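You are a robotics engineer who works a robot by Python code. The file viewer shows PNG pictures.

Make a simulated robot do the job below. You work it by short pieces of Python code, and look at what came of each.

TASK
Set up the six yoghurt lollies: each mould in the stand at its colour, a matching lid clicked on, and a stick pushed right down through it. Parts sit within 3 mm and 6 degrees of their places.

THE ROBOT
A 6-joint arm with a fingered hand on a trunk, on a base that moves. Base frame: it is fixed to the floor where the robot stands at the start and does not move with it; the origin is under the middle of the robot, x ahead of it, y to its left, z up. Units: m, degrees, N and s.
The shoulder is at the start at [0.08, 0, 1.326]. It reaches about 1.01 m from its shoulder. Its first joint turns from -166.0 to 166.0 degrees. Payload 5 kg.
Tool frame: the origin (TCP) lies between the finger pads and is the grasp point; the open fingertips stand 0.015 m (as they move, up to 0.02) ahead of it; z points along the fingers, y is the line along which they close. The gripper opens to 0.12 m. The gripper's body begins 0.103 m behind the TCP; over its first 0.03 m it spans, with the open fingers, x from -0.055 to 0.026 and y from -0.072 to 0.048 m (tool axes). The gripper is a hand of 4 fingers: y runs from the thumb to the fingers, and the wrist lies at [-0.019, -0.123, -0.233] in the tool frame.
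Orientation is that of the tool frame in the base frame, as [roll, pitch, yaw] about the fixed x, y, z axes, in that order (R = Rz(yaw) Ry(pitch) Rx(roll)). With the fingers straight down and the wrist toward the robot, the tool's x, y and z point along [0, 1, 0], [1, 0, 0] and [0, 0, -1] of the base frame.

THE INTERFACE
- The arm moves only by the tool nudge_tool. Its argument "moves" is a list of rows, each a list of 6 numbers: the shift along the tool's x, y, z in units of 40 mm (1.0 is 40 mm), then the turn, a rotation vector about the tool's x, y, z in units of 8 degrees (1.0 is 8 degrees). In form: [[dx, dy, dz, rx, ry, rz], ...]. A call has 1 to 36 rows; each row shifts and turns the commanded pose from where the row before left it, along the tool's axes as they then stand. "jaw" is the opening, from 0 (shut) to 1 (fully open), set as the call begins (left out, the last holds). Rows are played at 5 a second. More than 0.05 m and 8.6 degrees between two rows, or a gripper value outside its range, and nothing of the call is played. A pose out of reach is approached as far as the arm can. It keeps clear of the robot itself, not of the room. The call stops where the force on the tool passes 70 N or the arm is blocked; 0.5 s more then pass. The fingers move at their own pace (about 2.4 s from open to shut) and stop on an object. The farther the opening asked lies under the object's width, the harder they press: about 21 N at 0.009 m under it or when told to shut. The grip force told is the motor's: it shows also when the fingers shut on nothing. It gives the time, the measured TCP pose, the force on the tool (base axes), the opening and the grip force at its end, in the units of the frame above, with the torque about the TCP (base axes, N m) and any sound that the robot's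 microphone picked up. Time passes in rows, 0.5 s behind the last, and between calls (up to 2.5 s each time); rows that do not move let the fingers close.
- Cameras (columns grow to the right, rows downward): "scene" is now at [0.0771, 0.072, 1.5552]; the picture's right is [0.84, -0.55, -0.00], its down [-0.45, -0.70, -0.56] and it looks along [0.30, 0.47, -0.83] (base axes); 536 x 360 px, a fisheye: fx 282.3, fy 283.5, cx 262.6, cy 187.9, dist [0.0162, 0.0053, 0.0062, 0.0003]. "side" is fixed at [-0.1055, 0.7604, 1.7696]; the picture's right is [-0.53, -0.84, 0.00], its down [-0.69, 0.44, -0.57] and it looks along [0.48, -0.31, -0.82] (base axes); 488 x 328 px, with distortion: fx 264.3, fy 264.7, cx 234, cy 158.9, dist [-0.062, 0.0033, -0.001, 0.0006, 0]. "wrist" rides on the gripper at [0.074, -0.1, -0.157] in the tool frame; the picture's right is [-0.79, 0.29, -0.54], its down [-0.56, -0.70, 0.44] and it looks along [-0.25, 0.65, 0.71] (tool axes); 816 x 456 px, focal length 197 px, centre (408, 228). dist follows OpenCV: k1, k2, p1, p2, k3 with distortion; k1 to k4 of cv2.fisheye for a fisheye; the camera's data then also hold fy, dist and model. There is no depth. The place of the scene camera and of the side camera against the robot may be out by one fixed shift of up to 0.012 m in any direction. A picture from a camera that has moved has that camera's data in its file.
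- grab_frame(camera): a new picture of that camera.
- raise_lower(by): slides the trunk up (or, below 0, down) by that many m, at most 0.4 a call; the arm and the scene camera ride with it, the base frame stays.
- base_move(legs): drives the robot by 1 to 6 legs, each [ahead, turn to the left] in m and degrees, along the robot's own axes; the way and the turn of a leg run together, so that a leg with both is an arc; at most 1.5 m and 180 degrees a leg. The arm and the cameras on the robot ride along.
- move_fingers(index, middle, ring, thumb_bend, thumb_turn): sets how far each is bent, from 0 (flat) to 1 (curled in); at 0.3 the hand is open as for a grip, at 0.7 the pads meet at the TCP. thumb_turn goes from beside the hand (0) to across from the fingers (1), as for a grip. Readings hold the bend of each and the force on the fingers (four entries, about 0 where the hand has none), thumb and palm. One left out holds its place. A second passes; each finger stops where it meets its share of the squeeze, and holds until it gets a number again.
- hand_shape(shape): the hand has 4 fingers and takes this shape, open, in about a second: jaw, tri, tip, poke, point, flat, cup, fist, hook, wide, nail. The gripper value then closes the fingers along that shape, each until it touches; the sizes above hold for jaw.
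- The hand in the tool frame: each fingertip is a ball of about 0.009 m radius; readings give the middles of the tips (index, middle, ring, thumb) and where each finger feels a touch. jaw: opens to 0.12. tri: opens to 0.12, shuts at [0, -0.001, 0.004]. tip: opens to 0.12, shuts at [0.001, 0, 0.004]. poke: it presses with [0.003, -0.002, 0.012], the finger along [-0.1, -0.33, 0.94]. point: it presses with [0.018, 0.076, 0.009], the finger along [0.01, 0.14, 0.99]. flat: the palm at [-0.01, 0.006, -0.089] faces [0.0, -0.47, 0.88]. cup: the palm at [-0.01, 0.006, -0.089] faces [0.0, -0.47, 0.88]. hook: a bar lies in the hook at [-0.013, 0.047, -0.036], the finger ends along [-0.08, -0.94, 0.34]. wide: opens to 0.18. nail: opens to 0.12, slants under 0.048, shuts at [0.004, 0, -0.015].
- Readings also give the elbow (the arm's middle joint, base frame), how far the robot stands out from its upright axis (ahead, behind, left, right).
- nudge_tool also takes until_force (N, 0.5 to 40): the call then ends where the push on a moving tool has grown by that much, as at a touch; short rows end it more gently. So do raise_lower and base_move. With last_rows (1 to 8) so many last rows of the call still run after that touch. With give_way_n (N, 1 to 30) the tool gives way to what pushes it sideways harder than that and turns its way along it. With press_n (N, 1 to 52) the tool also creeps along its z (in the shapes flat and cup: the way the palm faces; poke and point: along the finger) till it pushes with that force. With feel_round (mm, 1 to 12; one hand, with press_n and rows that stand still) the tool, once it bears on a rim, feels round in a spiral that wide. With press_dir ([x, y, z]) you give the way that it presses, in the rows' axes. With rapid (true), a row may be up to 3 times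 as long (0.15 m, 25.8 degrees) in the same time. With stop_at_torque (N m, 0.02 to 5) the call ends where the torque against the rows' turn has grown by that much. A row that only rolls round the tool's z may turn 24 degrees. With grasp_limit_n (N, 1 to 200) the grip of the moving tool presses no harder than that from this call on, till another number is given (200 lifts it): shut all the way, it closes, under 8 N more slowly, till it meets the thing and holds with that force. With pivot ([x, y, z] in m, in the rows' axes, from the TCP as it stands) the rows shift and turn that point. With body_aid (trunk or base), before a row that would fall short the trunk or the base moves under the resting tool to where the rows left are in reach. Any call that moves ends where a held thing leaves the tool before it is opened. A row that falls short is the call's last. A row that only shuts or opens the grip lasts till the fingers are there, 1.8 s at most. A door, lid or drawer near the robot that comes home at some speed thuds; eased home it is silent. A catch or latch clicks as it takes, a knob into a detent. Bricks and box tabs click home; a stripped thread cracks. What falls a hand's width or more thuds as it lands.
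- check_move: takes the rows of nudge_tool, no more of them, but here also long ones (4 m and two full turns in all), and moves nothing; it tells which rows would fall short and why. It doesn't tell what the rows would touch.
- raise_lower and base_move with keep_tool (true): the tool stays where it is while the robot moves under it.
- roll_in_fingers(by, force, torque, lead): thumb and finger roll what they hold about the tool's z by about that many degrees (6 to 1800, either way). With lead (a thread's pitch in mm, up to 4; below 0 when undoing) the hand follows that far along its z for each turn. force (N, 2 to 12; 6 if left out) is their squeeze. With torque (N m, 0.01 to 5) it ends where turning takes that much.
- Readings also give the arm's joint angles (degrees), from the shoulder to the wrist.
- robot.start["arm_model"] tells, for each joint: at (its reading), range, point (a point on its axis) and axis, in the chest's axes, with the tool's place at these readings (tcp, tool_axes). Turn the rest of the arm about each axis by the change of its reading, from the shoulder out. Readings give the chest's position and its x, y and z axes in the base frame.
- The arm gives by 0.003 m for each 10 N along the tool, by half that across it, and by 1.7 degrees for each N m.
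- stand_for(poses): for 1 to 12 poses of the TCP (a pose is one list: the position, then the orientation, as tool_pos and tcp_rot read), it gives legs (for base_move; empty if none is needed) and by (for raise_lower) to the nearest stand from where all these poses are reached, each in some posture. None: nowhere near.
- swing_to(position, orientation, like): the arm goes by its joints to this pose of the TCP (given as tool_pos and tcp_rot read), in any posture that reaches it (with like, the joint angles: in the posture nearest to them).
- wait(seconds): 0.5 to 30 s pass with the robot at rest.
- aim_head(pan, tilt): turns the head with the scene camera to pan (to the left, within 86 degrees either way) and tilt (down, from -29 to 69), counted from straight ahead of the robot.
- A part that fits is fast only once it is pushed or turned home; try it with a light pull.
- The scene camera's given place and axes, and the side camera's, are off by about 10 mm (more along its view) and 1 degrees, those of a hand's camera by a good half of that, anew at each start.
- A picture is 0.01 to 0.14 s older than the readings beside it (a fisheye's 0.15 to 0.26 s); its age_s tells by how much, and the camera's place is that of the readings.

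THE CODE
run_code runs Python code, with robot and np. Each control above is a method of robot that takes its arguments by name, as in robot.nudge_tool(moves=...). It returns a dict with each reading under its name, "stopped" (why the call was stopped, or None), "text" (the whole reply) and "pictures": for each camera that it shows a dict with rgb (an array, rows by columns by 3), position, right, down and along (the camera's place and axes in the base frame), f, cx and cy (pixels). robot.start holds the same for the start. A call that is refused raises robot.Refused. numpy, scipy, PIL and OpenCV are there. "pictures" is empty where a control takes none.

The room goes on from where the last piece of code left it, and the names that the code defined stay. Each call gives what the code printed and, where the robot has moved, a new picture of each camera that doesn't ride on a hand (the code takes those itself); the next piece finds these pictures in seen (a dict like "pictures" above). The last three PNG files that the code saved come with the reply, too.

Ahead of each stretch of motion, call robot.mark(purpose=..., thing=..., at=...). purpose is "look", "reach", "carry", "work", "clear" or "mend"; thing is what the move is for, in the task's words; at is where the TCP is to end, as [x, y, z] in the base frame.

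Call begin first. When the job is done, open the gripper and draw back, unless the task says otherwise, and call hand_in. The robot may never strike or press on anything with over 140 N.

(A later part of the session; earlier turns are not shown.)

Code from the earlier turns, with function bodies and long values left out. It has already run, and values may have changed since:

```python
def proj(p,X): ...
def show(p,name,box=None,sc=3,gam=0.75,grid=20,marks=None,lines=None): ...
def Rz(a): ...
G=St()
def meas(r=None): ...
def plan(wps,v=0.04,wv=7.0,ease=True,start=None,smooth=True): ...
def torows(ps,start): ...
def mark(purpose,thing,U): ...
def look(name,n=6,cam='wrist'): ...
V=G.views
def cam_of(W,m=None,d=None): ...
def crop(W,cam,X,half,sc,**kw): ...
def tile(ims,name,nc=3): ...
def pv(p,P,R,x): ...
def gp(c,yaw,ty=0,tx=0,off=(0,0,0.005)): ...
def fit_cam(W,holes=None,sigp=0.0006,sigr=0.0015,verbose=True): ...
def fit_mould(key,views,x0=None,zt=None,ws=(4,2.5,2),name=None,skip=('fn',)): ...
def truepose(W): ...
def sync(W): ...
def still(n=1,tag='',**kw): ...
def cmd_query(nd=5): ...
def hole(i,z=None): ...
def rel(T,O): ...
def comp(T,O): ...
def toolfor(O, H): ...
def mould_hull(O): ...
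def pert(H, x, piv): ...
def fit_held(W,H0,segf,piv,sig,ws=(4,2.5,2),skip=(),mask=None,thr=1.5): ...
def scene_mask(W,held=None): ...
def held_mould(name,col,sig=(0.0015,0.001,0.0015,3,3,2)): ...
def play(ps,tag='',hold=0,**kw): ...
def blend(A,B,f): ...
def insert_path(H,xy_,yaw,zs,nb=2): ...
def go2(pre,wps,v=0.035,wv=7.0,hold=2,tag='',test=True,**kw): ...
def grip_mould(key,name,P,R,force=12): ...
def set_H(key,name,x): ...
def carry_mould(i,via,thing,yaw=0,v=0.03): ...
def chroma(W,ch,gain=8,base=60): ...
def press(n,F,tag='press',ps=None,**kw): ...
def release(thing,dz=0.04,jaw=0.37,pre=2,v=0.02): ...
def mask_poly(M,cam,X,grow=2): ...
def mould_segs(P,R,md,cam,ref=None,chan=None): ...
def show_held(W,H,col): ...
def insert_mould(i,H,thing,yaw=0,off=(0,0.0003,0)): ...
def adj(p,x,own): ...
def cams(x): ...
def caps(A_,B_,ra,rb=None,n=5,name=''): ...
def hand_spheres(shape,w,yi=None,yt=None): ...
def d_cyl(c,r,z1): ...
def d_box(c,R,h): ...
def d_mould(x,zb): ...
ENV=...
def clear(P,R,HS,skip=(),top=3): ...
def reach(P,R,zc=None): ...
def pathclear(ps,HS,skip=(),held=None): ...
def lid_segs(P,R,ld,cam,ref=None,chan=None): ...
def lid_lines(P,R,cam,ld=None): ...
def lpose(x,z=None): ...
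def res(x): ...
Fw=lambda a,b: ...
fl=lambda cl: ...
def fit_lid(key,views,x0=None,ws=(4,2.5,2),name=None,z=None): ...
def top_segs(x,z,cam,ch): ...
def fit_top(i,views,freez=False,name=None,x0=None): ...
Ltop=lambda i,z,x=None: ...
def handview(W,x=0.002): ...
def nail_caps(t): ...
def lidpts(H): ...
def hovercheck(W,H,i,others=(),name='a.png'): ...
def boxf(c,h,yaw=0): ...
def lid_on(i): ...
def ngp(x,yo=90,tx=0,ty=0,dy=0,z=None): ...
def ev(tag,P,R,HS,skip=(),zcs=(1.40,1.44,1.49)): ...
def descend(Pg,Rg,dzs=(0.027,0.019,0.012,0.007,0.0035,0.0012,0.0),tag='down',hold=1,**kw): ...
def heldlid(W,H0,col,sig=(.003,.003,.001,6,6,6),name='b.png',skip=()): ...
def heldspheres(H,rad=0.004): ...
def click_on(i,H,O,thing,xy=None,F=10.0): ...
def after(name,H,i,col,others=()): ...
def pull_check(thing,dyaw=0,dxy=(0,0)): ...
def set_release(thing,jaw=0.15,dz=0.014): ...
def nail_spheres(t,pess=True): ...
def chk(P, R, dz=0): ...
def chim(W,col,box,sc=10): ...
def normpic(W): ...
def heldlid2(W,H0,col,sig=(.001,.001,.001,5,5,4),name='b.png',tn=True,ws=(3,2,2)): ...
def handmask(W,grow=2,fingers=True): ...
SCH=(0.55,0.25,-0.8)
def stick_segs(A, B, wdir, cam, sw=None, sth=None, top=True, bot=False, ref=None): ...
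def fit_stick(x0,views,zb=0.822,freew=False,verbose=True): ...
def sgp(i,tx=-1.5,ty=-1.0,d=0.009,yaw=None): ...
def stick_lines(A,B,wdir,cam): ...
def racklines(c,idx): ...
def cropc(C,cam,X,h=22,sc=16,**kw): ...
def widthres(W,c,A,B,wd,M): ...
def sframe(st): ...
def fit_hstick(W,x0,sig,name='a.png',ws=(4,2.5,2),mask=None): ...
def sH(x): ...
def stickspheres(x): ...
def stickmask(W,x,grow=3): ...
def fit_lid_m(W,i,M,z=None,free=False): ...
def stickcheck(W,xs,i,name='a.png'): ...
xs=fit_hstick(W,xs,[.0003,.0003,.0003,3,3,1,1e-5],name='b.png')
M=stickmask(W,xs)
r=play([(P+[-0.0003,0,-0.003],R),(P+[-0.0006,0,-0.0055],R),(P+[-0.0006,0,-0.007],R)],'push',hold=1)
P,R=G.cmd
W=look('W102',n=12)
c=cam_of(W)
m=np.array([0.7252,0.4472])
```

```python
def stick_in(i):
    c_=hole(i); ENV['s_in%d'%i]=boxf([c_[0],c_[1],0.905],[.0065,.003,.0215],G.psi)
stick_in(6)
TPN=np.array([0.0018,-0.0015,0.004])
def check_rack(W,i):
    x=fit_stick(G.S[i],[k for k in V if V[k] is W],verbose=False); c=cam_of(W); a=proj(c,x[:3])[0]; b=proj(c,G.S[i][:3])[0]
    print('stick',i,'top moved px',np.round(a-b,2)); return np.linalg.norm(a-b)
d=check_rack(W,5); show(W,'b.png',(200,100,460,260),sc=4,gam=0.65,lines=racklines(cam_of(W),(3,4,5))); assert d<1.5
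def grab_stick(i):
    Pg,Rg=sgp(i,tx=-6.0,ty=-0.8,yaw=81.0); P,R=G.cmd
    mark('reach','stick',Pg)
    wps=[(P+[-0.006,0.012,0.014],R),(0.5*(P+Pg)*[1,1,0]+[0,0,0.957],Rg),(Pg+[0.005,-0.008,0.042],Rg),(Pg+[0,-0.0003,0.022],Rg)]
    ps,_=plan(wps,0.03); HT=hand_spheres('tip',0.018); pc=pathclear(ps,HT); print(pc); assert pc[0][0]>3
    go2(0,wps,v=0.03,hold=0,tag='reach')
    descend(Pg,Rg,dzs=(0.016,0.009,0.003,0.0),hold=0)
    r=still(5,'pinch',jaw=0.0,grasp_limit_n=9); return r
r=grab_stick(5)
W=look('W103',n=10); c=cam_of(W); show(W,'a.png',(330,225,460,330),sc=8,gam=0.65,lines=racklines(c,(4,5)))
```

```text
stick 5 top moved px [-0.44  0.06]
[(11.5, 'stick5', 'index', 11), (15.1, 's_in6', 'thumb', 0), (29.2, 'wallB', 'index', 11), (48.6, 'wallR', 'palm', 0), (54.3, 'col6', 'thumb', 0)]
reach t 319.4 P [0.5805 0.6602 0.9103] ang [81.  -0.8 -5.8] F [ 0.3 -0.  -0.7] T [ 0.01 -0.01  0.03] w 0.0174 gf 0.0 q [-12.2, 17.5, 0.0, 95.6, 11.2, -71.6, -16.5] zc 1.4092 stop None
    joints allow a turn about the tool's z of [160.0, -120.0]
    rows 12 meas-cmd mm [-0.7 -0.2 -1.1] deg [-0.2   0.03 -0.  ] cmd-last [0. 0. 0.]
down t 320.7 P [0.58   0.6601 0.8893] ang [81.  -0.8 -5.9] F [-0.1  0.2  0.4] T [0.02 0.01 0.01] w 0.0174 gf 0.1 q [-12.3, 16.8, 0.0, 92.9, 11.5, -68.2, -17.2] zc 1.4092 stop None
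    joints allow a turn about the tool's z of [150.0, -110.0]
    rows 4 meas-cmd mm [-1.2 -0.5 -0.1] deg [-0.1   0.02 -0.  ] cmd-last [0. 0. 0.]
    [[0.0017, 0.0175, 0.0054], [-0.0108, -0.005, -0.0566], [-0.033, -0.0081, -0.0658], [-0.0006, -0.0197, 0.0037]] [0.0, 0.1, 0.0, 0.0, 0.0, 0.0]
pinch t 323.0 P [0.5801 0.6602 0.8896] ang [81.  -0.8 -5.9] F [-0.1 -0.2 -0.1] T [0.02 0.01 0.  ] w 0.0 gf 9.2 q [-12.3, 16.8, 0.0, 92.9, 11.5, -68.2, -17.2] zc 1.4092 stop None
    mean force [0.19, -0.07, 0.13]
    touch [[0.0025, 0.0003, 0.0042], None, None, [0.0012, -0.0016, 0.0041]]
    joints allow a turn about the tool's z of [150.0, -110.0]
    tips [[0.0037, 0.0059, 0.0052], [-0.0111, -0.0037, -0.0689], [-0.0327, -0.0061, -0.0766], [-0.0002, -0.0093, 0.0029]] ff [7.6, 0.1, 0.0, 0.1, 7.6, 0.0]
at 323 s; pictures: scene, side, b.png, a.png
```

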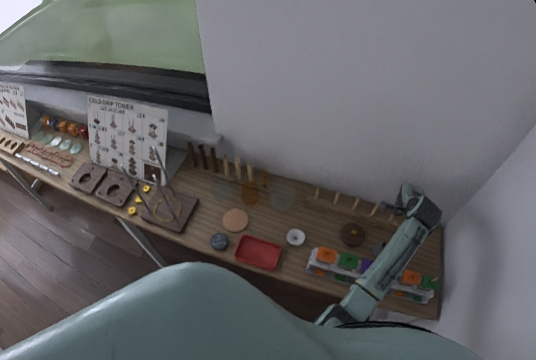

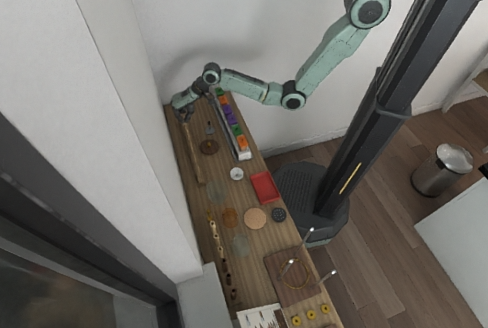

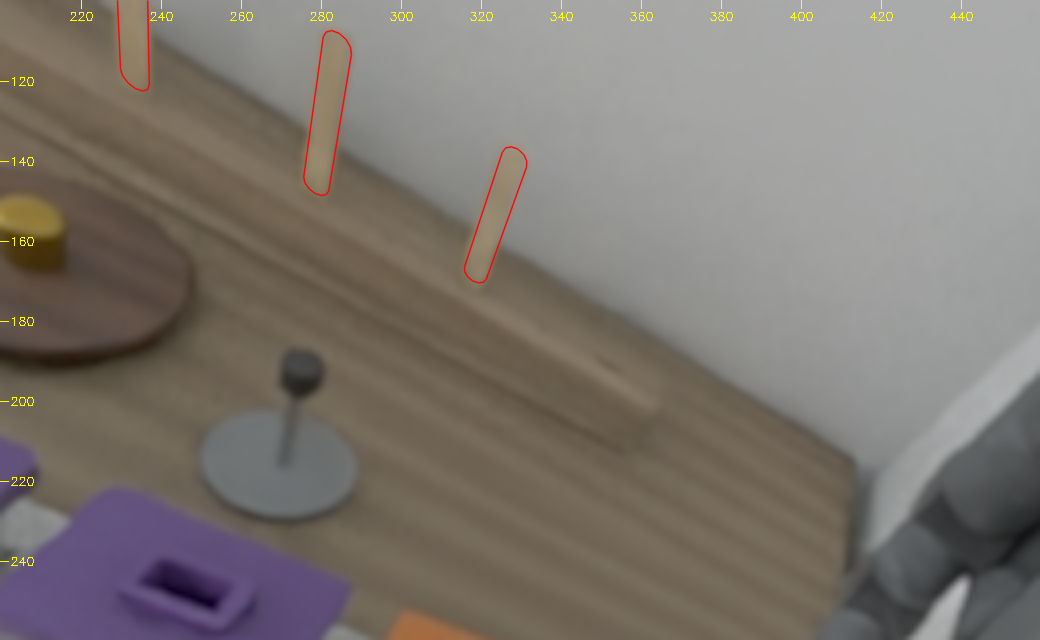

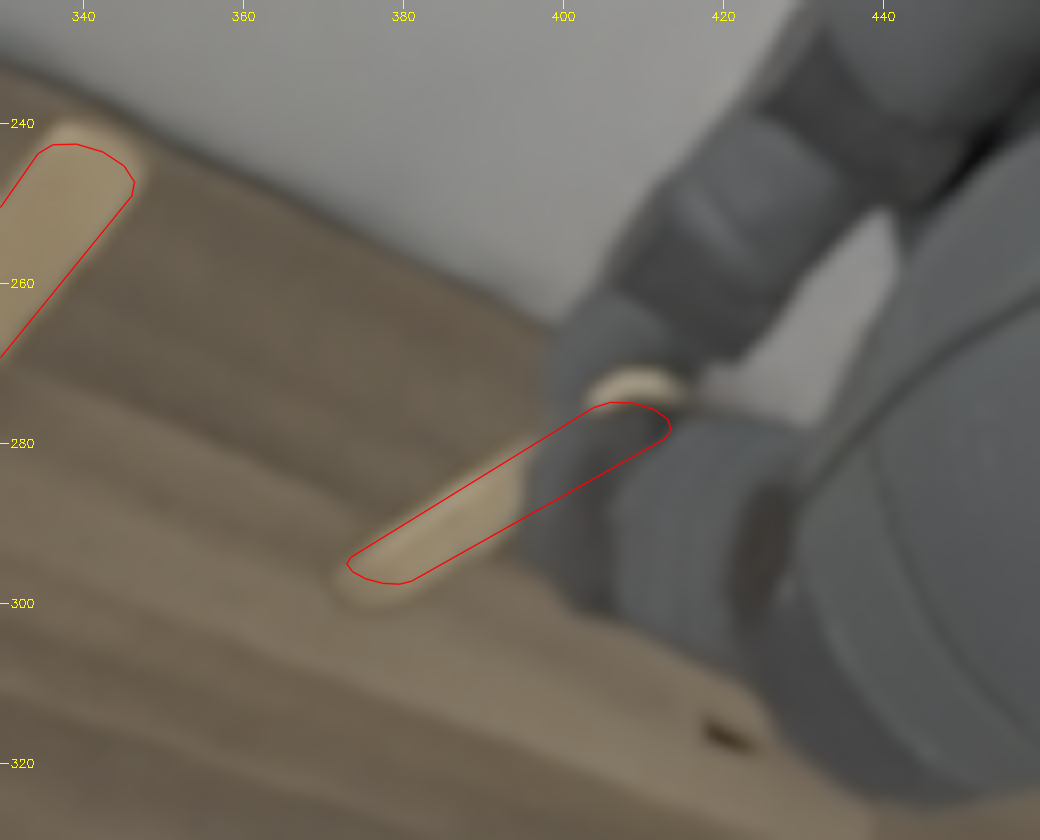

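```python
G.xnom=np.array([0.0016,-0.0012,-0.0055,7.2,-1.0,-10.0,G.SL])
def carry_stick(i,tag):
    P,R=G.cmd; t=G.r['touch']; x0=G.xnom.copy(); x0[1]=0.5*(x0[1]+0.5*(t[0][1]+t[3][1])); H=sH(x0); ENV.pop('stick%d'%i,None)
    m=hole(i)[:2]+[0.0007,0.0007]; T=toolfor((np.array([m[0],m[1],0.8945]),Rz(G.psi+0.5)),H); mark('carry','stick',T[0]-[0,0,0.064])
    lift=[(P+[-0.02*dz,0,dz],R) for dz in (0.004,0.012,0.023,0.038)]
    wps=[(P+[0.008,-0.03,0.066],R),(np.array([T[0][0]-0.022,0.515,0.993]),T[1]),(T[0]+[-0.003,0.010,0.007],T[1]),T]
    ps,_=plan(wps,0.028,start=lift[-1]); ps=lift+ps[1:]
    HT=hand_spheres('tip',0.0); pc=pathclear(ps,HT); pc2=pathclear(ps[4:],stickspheres(x0)); print(pc[:2],pc2[:3]); assert pc[0][0]>8 and pc2[0][0]>4
    t=robot.check_move(moves=torows(ps,G.cmd))['text'].split('\n')[0]; assert 'every row' in t,t
    r=play(ps,'carry',hold=3); print(r['fingertips'],r['finger forces'])
    W=look(tag,n=12); xs=fit_hstick(W,x0,[.0007,.0005,.0005,4,4,2,1e-5],name='b.png'); xl,O=stickcheck(W,xs,i); return xs,xl,O
xs,xl,O=carry_stick(5,'W104')
```

```text
[(33.3, 'wallB', 'index', 0), (53.3, 'stick4', 'thumb', 0)] [(7.7, 'col5', 'stick', 9), (12.2, 'lid5', 'stick', 9), (17.2, 'm5', 'stick', 9)]
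carry t 326.6 P [0.6583 0.4472 0.9809] ang [79.9  0.9 -7.3] F [0.5 0.3 0.4] T [0.01 0.01 0.  ] w 0.0 gf 9.0 q [14.9, 5.9, 0.0, 124.1, 28.9, -94.2, -30.8] zc 1.4092 stop None
    mean force [0.1, -0.07, 0.02]
    touch [[0.0022, -0.0007, 0.0032], None, None, [0.0014, -0.0014, 0.0036]]
    joints allow a turn about the tool's z of [100.0, -50.0]
    rows 17 meas-cmd mm [-0.1 -0.9 -1.6] deg [ 0.08 -0.11 -0.08] cmd-last [0. 0. 0.]
[[0.0037, 0.0059, 0.0052], [-0.0109, -0.0014, -0.0693], [-0.0325, -0.005, -0.0766], [-0.0002, -0.0093, 0.0029]] [7.7, 0.1, 0.0, 0.1, 7.8, 0.0]
stick [  0.0017  -0.0009  -0.0055   7.2673  -0.0416 -10.0997   0.0935] tip [ 0.0017 -0.0115  0.0873] n [8, 23, 2]
cam fit n 154 rms 0.23 d [-0.6 -0.   0.3 -0.   0.2 -0.3]
lid [0.6578 0.448  0.6584 0.8822] off hole [1.8 0.7] | tip [0.6548 0.4479 0.8933] rot [ 0.2  0.9 -0.1] tip-lid mm [-3.  -0.1] true-cmd [-0.5 -0.4 -1.3]
at 327 s; pictures: scene, side, b.png, a.png
```

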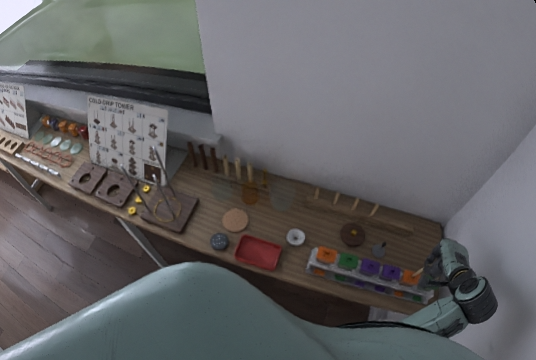

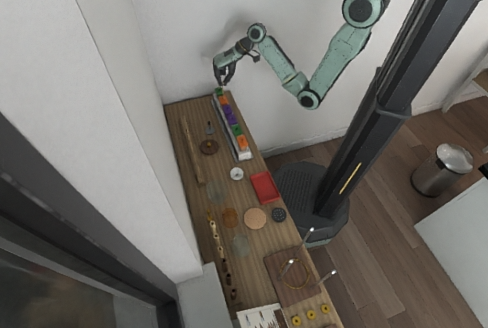

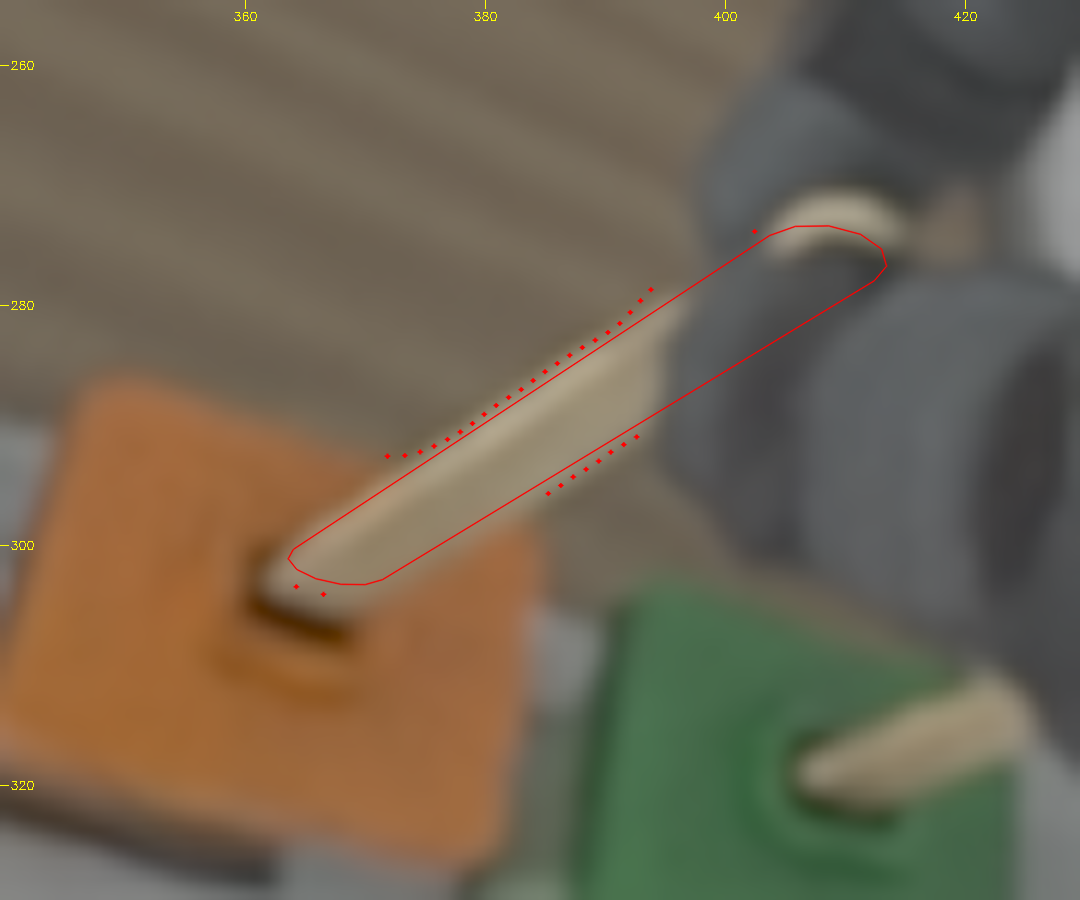

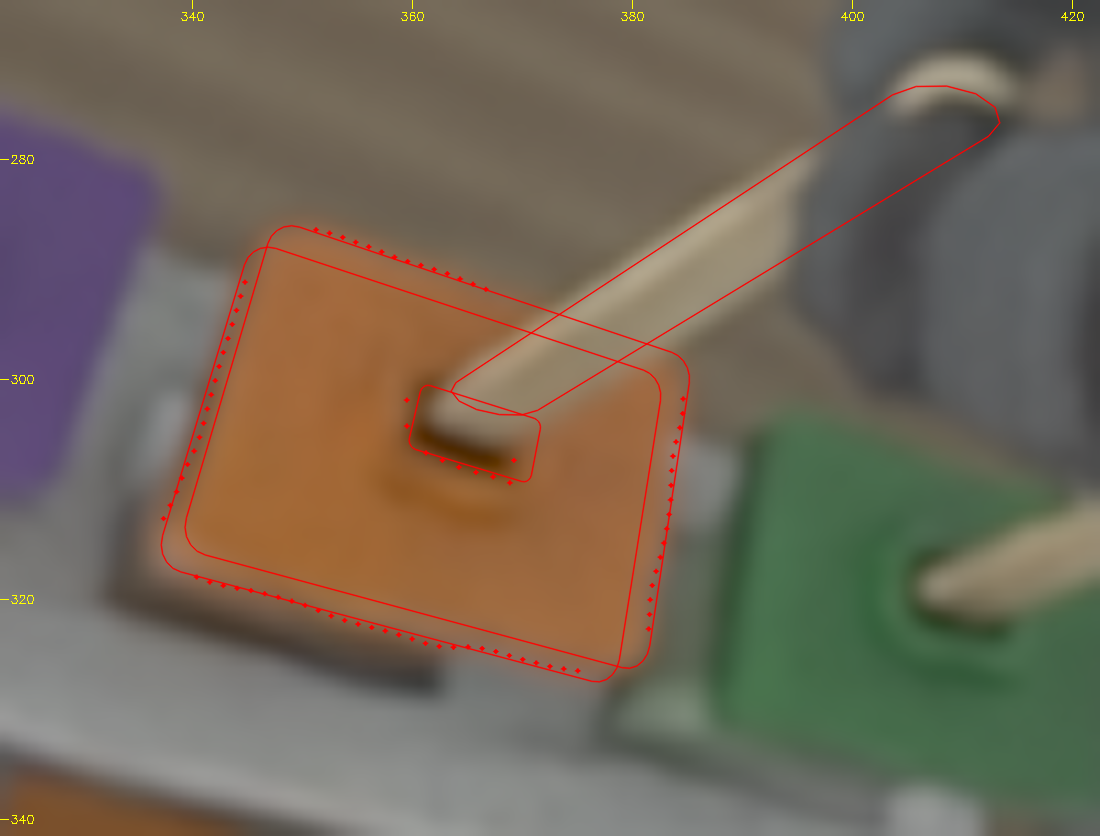

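```python
SCH0=SCH
def fit_hstick2(W,x0,sig,**kw):
    global SCH
    SCH=(0.2,0.9,0.2)
    try: return fit_hstick(W,x0,sig,**kw)
    finally: SCH=SCH0
print('ref',); fit_hstick2(V['W95'],G.xs_,[.0003,.0003,.0003,3,3,1,1e-5],name=None)
W=V['W104']; xs=fit_hstick2(W,xs,[.0007,.0005,.0005,4,4,2,1e-5],name='b.png'); xl,O=stickcheck(W,xs,5)
```

```text
ref
stick [ 0.0018 -0.0021 -0.0055  7.4073 -1.6191 -8.9114  0.0935] tip [-0.0006 -0.0129  0.0872] n [19, 26, 2]
stick [  0.0015  -0.001   -0.0055   8.3589   0.5956 -10.6191   0.0935] tip [ 0.0023 -0.0132  0.087 ] n [21, 29, 2]
cam fit n 154 rms 0.23 d [-0.6 -0.   0.3 -0.   0.2 -0.3]
lid [0.6579 0.448  0.6697 0.8822] off hole [1.8 0.7] | tip [0.6538 0.4464 0.8933] rot [-0.8  1.7  0.5] tip-lid mm [-4.1 -1.6] true-cmd [-0.5 -0.4 -1.3]
at 327 s; pictures: b.png, a.png
```

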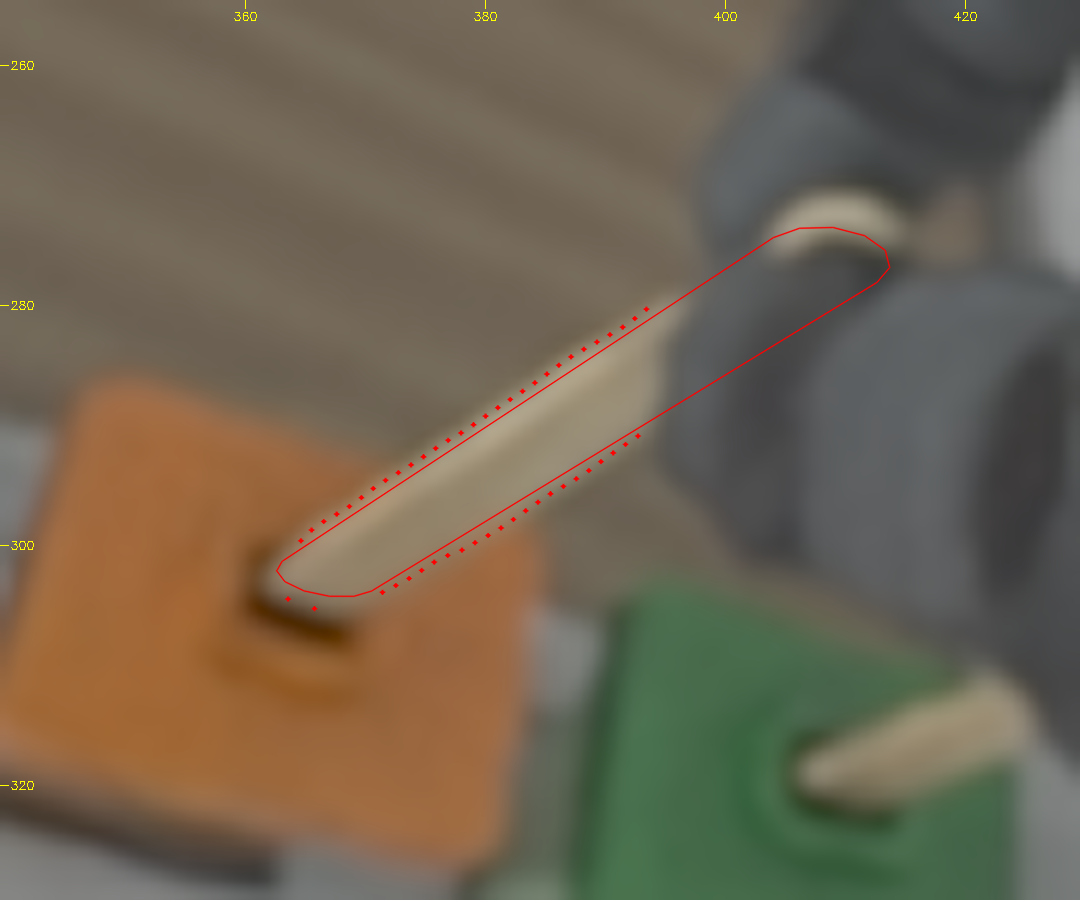

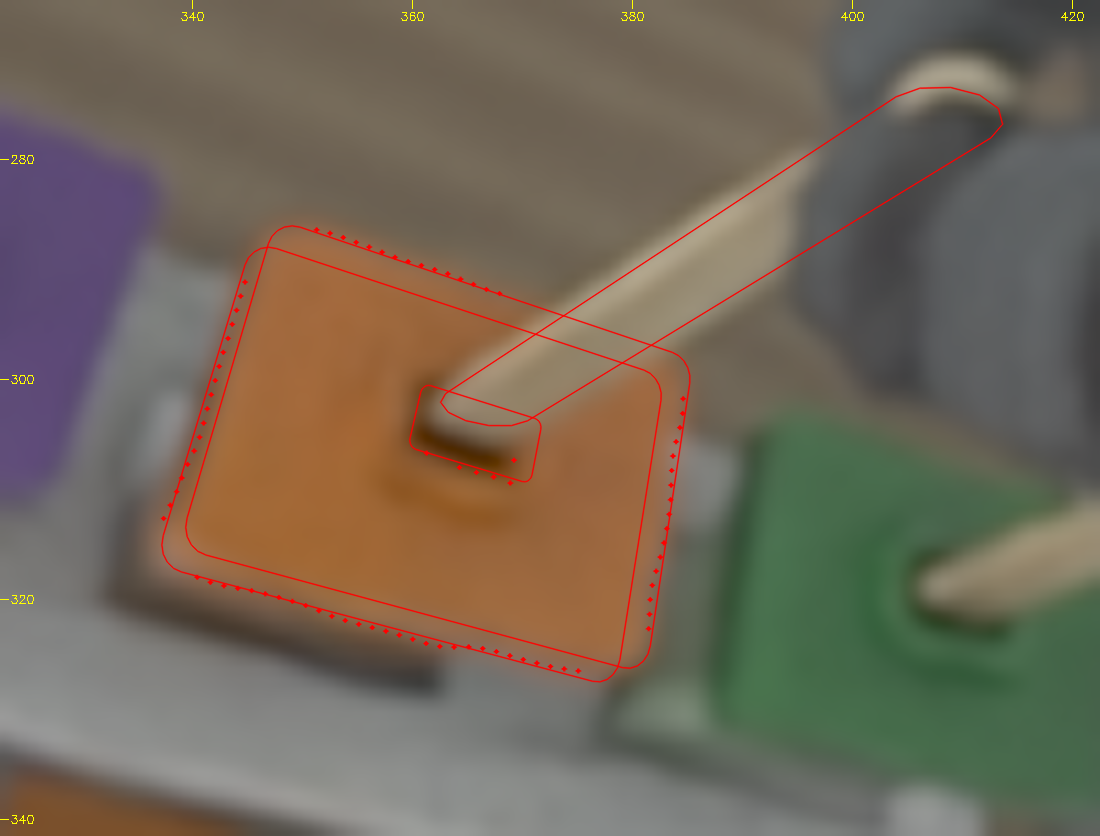

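```python
def align_stick(i,xs,xl,O,tag,bias=(-0.0005,-0.0002)):
    H=sH(xs); Oc=comp(G.cmd,H); err=O[0]-Oc[0]
    tgt=xl[:2]+bias-0.5*err[:2]; ps=insert_path(H,tgt,G.psi+0.5,[0.8925,0.8905,0.889],nb=2)
    t=robot.check_move(moves=torows(ps,G.cmd))['text'].split('\n')[0]; assert 'every row' in t,t
    play(ps,'align',hold=0)
    W=look(tag,n=12); xs=fit_hstick2(W,xs,[.0003,.0003,.0003,3,3,1,1e-5],name=None); xl,O=stickcheck(W,xs,i); return xs,xl,O
def push_stick(i,xs,xl,O,bias=(-0.0005,-0.0002),F=6.0):
    P,R=G.cmd; d=0.7*np.clip(xl[:2]+bias-O[0][:2],-0.002,0.002); zend=P[2]-(O[0][2]-0.8305)
    mark('work','stick',(P[0],P[1],zend))
    zs=[P[2]-0.002,P[2]-0.005,P[2]-0.009]; zs+=list(np.linspace(zs[-1],zend-0.003,11)[1:])
    ps=[(np.array([P[0]+d[0]*min(1,(k+1)/2),P[1]+d[1]*min(1,(k+1)/2),z]),R) for k,z in enumerate(zs)]
    t=robot.check_move(moves=torows(ps,G.cmd))['text'].split('\n')[0]; assert 'every row' in t,t
    r=play(ps,'insert',hold=0,until_force=4); z=comp(meas(),sH(xs))[0][2]; print('tip z',round(z,4))
    if z>0.836: return z
    r=press(5,F,'press'); z=comp(meas(),sH(xs))[0][2]; print('tip z',round(z,4)); return z
xs,xl,O=align_stick(5,xs,xl,O,'W105')
```

```text
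align t 327.6 P [0.6586 0.4463 0.9768] ang [79.3 -0.8 -8.3] F [ 0.4  0.5 -0.1] T [ 0.01  0.01 -0.02] w 0.0 gf 8.8 q [14.5, 4.4, 0.0, 124.7, 27.8, -91.6, -31.9] zc 1.4092 stop None
    touch [[0.0027, 0.0002, 0.0041], None, None, [0.0013, -0.0023, 0.0036]]
    joints allow a turn about the tool's z of [100.0, -50.0]
    rows 3 meas-cmd mm [-0.4 -1.7 -0.2] deg [-0.1  -0.19  0.05] cmd-last [0. 0. 0.]
stick [  0.0016  -0.0009  -0.0055   7.8097   0.5313 -10.2168   0.0935] tip [ 0.0024 -0.0123  0.0871] n [21, 29, 2]
cam fit n 143 rms 0.19 d [ 0.1  0.  -0.   0.   0.   0.7]
lid [0.6581 0.4481 0.8602 0.8822] off hole [2.1 0.8] | tip [0.6575 0.448  0.889 ] rot [ 0.4 -0.3 -0.4] tip-lid mm [-0.6 -0.1] true-cmd [-0.4 -0.5 -0. ]
at 328 s; pictures: scene, side, a.png
```

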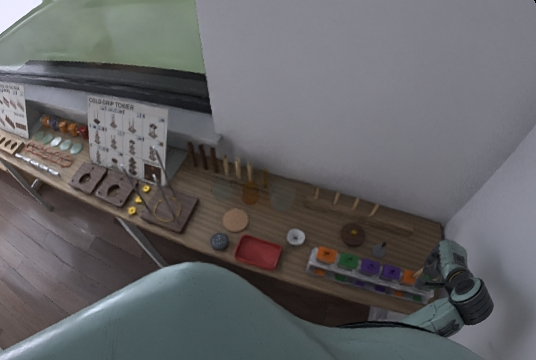

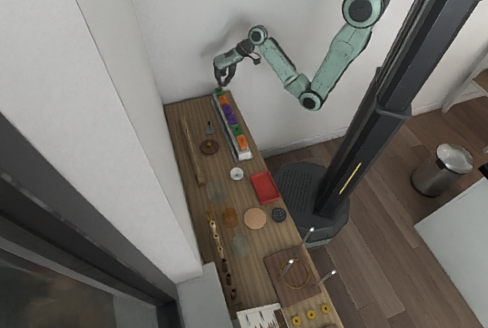

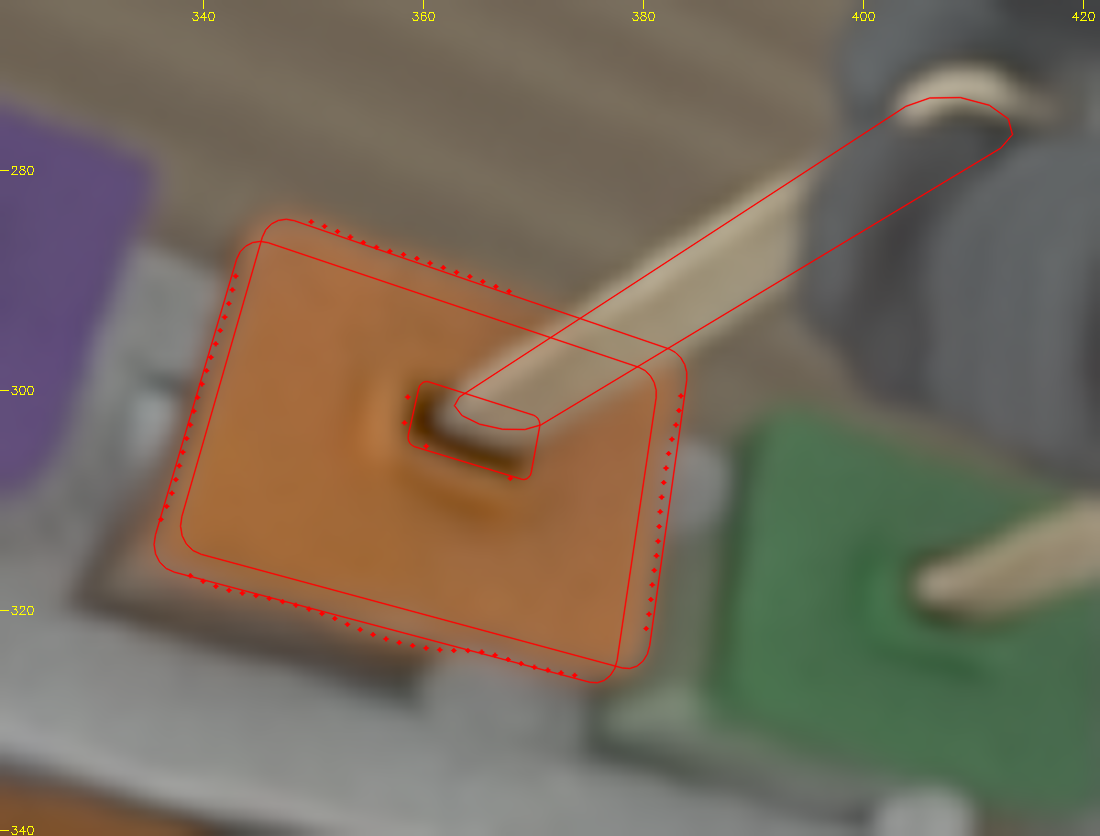

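```python
z=push_stick(5,xs,xl,O)
W=look('W106',n=10); show(W,'a.png',(340,250,450,335),sc=9,gam=0.65); print(G.st)
```

```text
insert t 331.2 P [0.6578 0.4472 0.9184] ang [79.3 -0.9 -8.3] F [0.3 0.6 0.4] T [ 0.04 -0.02  0.  ] w 0.0 gf 9.3 q [14.5, 0.4, 0.0, 118.4, 28.0, -82.5, -36.6] zc 1.4091 stop stopped in row 13: the force on the tool changed by as much as was asked; the commanded pose now lies on the row's line, as far along as the tool got
    touch [[0.0016, 0.0002, 0.004], None, None, [0.002, -0.0024, 0.0043]]
    joints allow a turn about the tool's z of [110.0, -60.0]
    stopped in row 13 the force on the tool changed by as much as was asked; the commanded pose now lies on the row's line, as far along as the tool got
    rows 13 meas-cmd mm [-0.9 -0.   0.7] deg [-0.14 -0.28  0.03] cmd-last [-0.4 -0.8  2.1]
tip z 0.8304
press t 332.3 P [0.6578 0.4472 0.9174] ang [79.3 -0.9 -8.4] F [ 0.2 -0.1  5.2] T [-0.   -0.04 -0.01] w 0.0 gf 9.2 q [14.5, 0.3, 0.0, 118.3, 28.1, -82.2, -36.8] zc 1.4092 stop None
    mean force [0.06, 0.0, 4.37]
    touch [[0.0023, 0.0, 0.0036], None, None, [0.0022, -0.0017, 0.004]]
    joints allow a turn about the tool's z of [110.0, -60.0]
    rows 5 meas-cmd mm [-0.4  0.1  2.4] deg [-0.03 -0.32  0.03] cmd-last [-0.5 -0.1 -2.7]
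     [[0.0037, 0.0059, 0.0052], [-0.0109, -0.0014, -0.0693], [-0.0325, -0.005, -0.0766], [-0.0002, -0.0093, 0.0029]] [[0.0023, 0.0, 0.0036], None, None, [0.0022, -0.0017, 0.004]] [8.7, 0.1, 0.0, 0.1, 8.7, 0.0]
tip z 0.8294
[ 0.5539  0.4483 -0.0103  0.0681  0.0231  0.0141  0.8401  0.2075  0.028   0.7984 -0.0309  0.0159  0.0077]
at 332 s; pictures: scene, side, a.png
```

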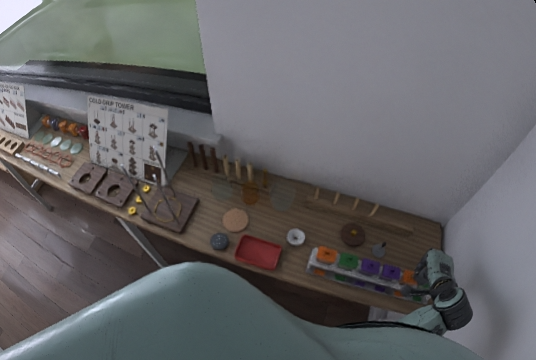

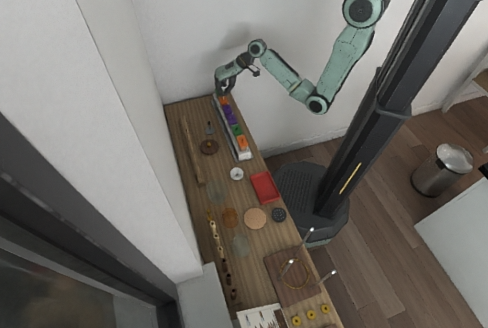

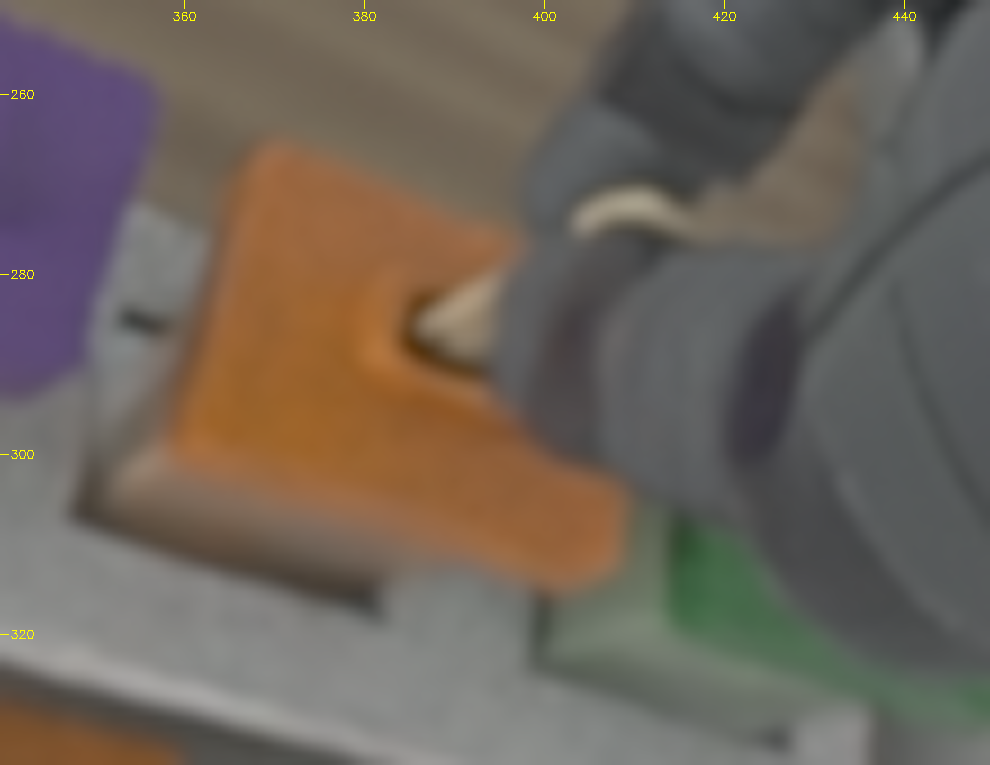

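```python
def fit_hstick_any(*a,**k): return fit_hstick2(*a,**k)
def next_stick(prev,i,W):
    d=check_rack(W,i); assert d<1.5
    P,R=G.cmd; Pm=meas()[0]; up=np.array([P[0],P[1]+0.0005,0.948]); mark('clear','stick',up)
    go2(2,[(up,R)],v=0.016,hold=0,jaw=0.14,tag='release'); stick_in(prev)
    return grab_stick(i)
def carry_stick(i,tag):
    P,R=G.cmd; t=G.r['touch']; x0=G.xnom.copy(); x0[1]=0.5*(x0[1]+0.5*(t[0][1]+t[3][1])); H=sH(x0); ENV.pop('stick%d'%i,None)
    m=hole(i)[:2]+[0.001,0.001]; T=toolfor((np.array([m[0],m[1],0.895]),Rz(G.psi+0.5)),H); mark('carry','stick',T[0]-[0,0,0.064])
    lift=[(P+[-0.02*dz,0,dz],R) for dz in (0.004,0.012,0.023,0.038)]
    wps=[(P+[0.008,-0.03,0.066],R),(np.array([T[0][0]-0.022,0.515,0.993]),T[1]),(T[0]+[-0.003,0.010,0.007],T[1]),T]
    ps,_=plan(wps,0.028,start=lift[-1]); ps=lift+ps[1:]
    HT=hand_spheres('tip',0.0); pc=pathclear(ps,HT); pc2=pathclear(ps[4:],stickspheres(x0)); print(pc[:2],pc2[:3]); assert pc[0][0]>8 and pc2[0][0]>4
    t=robot.check_move(moves=torows(ps,G.cmd))['text'].split('\n')[0]; assert 'every row' in t,t
    r=play(ps,'carry',hold=2); print(r['fingertips'],r['finger forces'])
    W=look(tag,n=12); xs=fit_hstick2(W,x0,[.0007,.0005,.0005,4,4,2,1e-5],name='b.png'); xl,O=stickcheck(W,xs,i); return xs,xl,O
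G.xnom=np.array([0.0016,-0.0012,-0.0058,7.6,-0.3,-10.0,G.SL])
r=next_stick(5,4,V['W106'])
assert r.get('touch') and r['touch'][0] and r['touch'][3] and min(r['finger forces'][0],r['finger forces'][4])>4
W=look('W107',n=6); show(W,'w.png',(330,225,460,330),sc=6,gam=0.65,lines=racklines(cam_of(W),(3,4)))
xs,xl,O=carry_stick(4,'W108')
```

```text
stick 4 top moved px [-0.48 -0.4 ]
release t 335.8 P [0.6569 0.4468 0.9465] ang [79.3 -1.  -8.2] F [-0.8 -0.3 -0.1] T [-0.01 -0.    0.04] w 0.0167 gf 0.0 q [14.5, 2.1, 0.0, 121.7, 27.8, -86.9, -34.3] zc 1.4092 stop None
    joints allow a turn about the tool's z of [110.0, -60.0]
    rows 7 meas-cmd mm [-1.2 -0.8 -1.5] deg [-0.24 -0.38  0.02] cmd-last [0. 0. 0.]
[(11.5, 'stick4', 'index', 11), (16.1, 's_in5', 'thumb', 0), (29.5, 'wallB', 'index', 11), (54.7, 'col5', 'thumb', 0), (55.6, 'stick3', 'thumb', 11)]
reach t 338.5 P [0.5139 0.6606 0.9108] ang [81.  -0.9 -6. ] F [-0.5 -0.3  0.4] T [-0.04 -0.03 -0.01] w 0.0167 gf 0.1 q [-19.7, 14.1, 0.0, 100.7, 6.0, -72.2, -9.3] zc 1.4092 stop None
    joints allow a turn about the tool's z of [120.0, -160.0]
    rows 12 meas-cmd mm [ 0.6  0.7 -1. ] deg [-0.02 -0.1  -0.  ] cmd-last [0. 0. 0.]
down t 339.6 P [0.5139 0.6593 0.8908] ang [81.1 -0.9 -6.1] F [ 0.1  0.3 -0.2] T [-0.02 -0.04  0.03] w 0.0167 gf 0.1 q [-19.6, 13.1, 0.0, 98.3, 6.2, -68.8, -9.7] zc 1.4092 stop None
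    joints allow a turn about the tool's z of [130.0, -150.0]
    rows 4 meas-cmd mm [ 0.6 -1.   1. ] deg [ 0.08 -0.11  0.1 ] cmd-last [0. 0. 0.]
    [[0.0009, 0.0168, 0.0043], [-0.0108, -0.0037, -0.056], [-0.0328, -0.0075, -0.0656], [0.0007, -0.0187, 0.004]] [0.0, 0.0, 0.0, 0.0, 0.0, 0.0]
pinch t 341.7 P [0.514  0.6592 0.8906] ang [81.1 -0.8 -6.1] F [ 0.   0.  -0.1] T [0.01 0.   0.  ] w 0.0018 gf 9.5 q [-19.6, 13.1, 0.0, 98.3, 6.2, -68.7, -9.8] zc 1.4092 stop None
    mean force [-0.03, 0.05, -0.06]
    touch [[0.0022, 0.0011, 0.0041], None, None, [0.0014, -0.0016, 0.0037]]
    joints allow a turn about the tool's z of [130.0, -150.0]
    tips [[0.0028, 0.0087, 0.0033], [-0.0109, -0.0055, -0.0669], [-0.0333, -0.007, -0.0757], [0.0, -0.0079, 0.0027]] ff [7.5, 0.1, 0.0, 0.0, 7.5, 0.0]
[(33.7, 'wallB', 'index', 0), (53.5, 'stick3', 'thumb', 0)] [(8.2, 'col4', 'stick', 9), (12.7, 'lid4', 'stick', 9), (17.7, 'm4', 'stick', 9)]
carry t 345.1 P [0.5914 0.4479 0.9821] ang [80.1  0.6 -7.8] F [ 0.   0.  -0.7] T [ 0.03 -0.02  0.  ] w 0.001 gf 9.0 q [7.6, -0.9, 0.0, 132.1, 24.6, -92.3, -25.7] zc 1.4092 stop None
    mean force [-0.38, 0.0, 0.26]
    touch [[0.0019, 0.0011, 0.0041], None, None, [0.0026, -0.0009, 0.0038]]
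    joints allow a turn about the tool's z of [90.0, -50.0]
    rows 16 meas-cmd mm [ 0.8 -1.  -0.6] deg [0.25 0.26 0.17] cmd-last [0. 0. 0.]
[[0.0028, 0.0087, 0.0033], [-0.0112, -0.0031, -0.0695], [-0.0331, -0.0044, -0.0781], [0.0009, -0.0078, 0.003]] [7.9, 0.0, 0.0, 0.1, 7.9, 0.1]
stick [ 0.0031 -0.0004 -0.0058  7.6753  0.9564 -8.9739  0.0935] tip [ 0.0045 -0.0116  0.0868] n [21, 28, 2]
cam fit n 126 rms 0.21 d [ 0.2 -0.2  0.3 -0.3 -0.5 -1.1]
lid [ 0.5897  0.4495 -0.9769  0.8822] off hole [1.8 1.5] | tip [0.5861 0.4497 0.8944] rot [ 0.3  1.5 -0.9] tip-lid mm [-3.7  0.3] true-cmd [ 0.7 -0.3 -0.7]
at 345 s; pictures: scene, side, w.png, b.png, a.png
```

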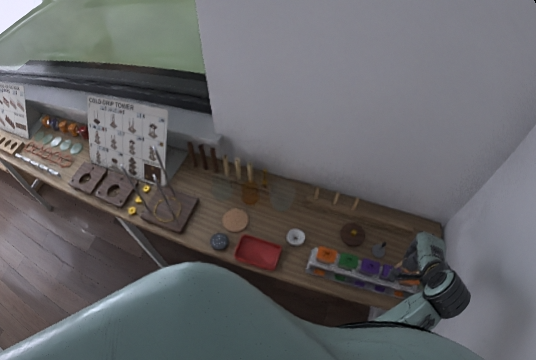

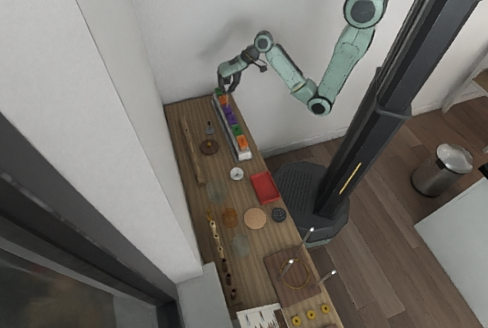

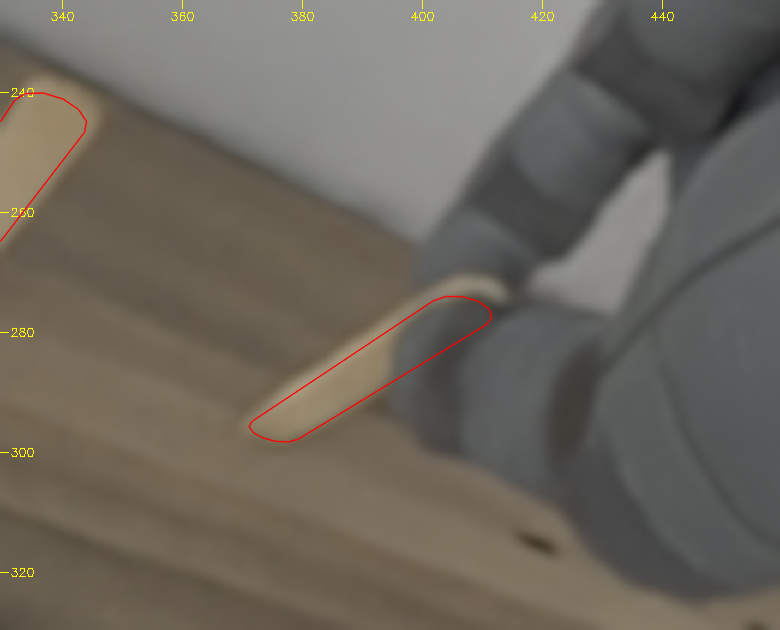

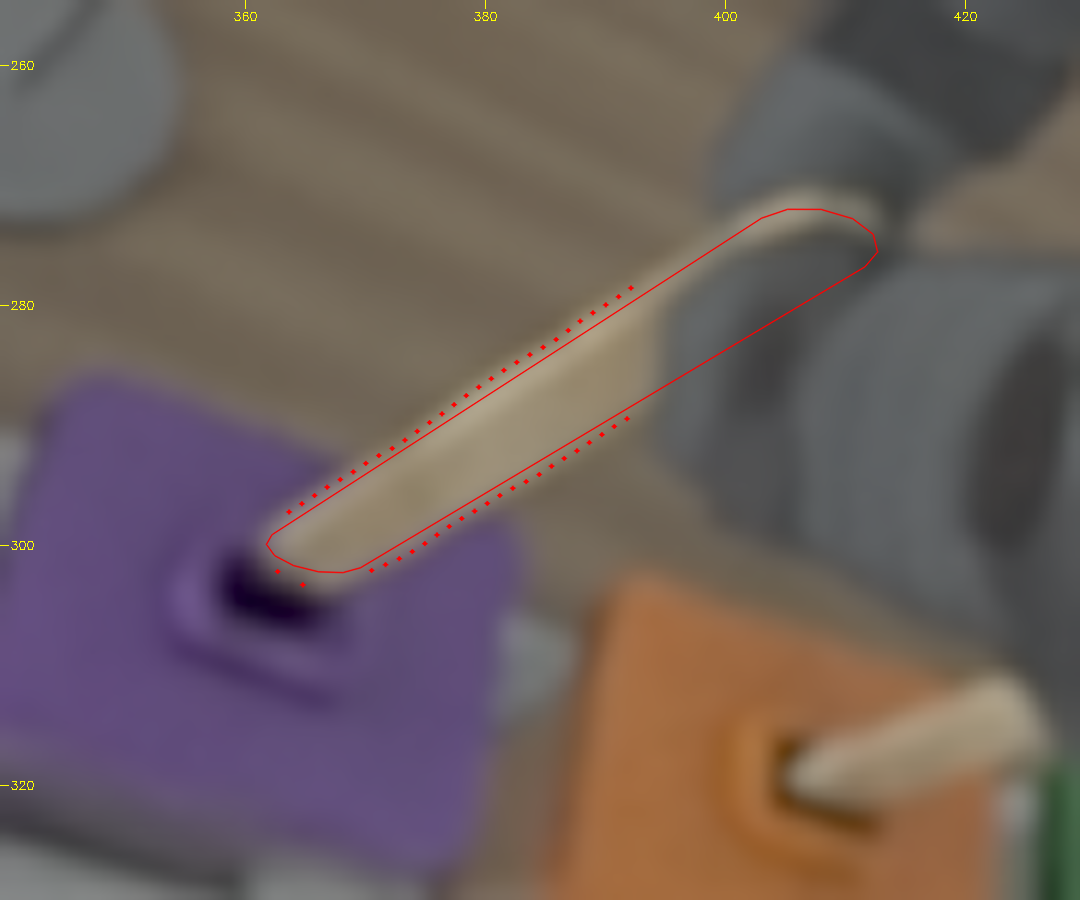

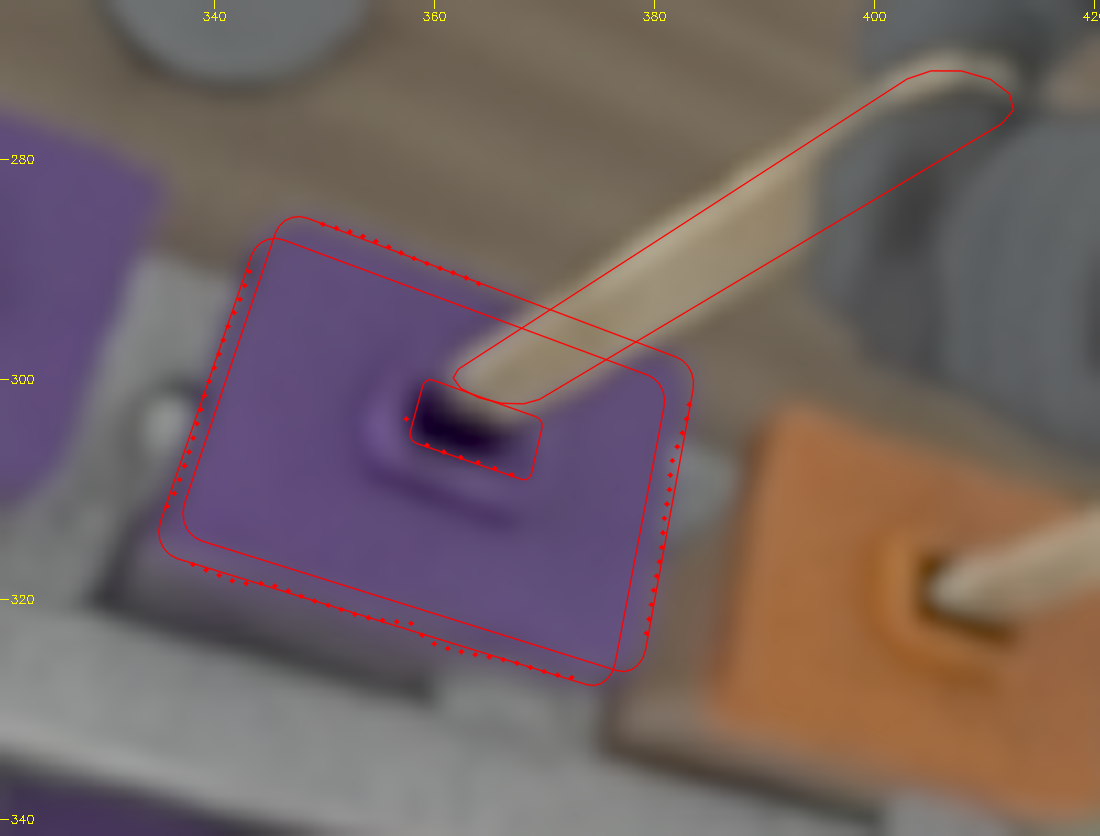

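```python
xs,xl,O=align_stick(4,xs,xl,O,'W109')
```

```text
align t 346.1 P [0.5931 0.4489 0.9761] ang [81.  -0.9 -7.6] F [ 0.4  0.7 -0.4] T [-0.01 -0.    0.01] w 0.001 gf 8.3 q [7.3, -1.3, 0.0, 131.5, 24.0, -91.2, -27.6] zc 1.4092 stop None
    touch [[0.002, 0.0003, 0.0045], None, None, [0.0022, -0.0009, 0.0037]]
    joints allow a turn about the tool's z of [90.0, -50.0]
    rows 3 meas-cmd mm [ 1.1  0.2 -0.6] deg [-0.07  0.06  0.13] cmd-last [0. 0. 0.]
stick [ 0.0031 -0.0004 -0.0058  7.8582  0.4939 -8.4831  0.0935] tip [ 0.0039 -0.0118  0.0868] n [21, 28, 2]
cam fit n 128 rms 0.22 d [-0.7 -0.4 -0.1 -0.4 -0.  -0.3]
lid [ 0.5898  0.4496 -0.6094  0.8822] off hole [1.9 1.6] | tip [0.5901 0.4488 0.8884] rot [-0.4 -0.4 -0.5] tip-lid mm [ 0.3 -0.8] true-cmd [ 0.6  0.  -0.7]
at 346 s; pictures: scene, side, a.png
```

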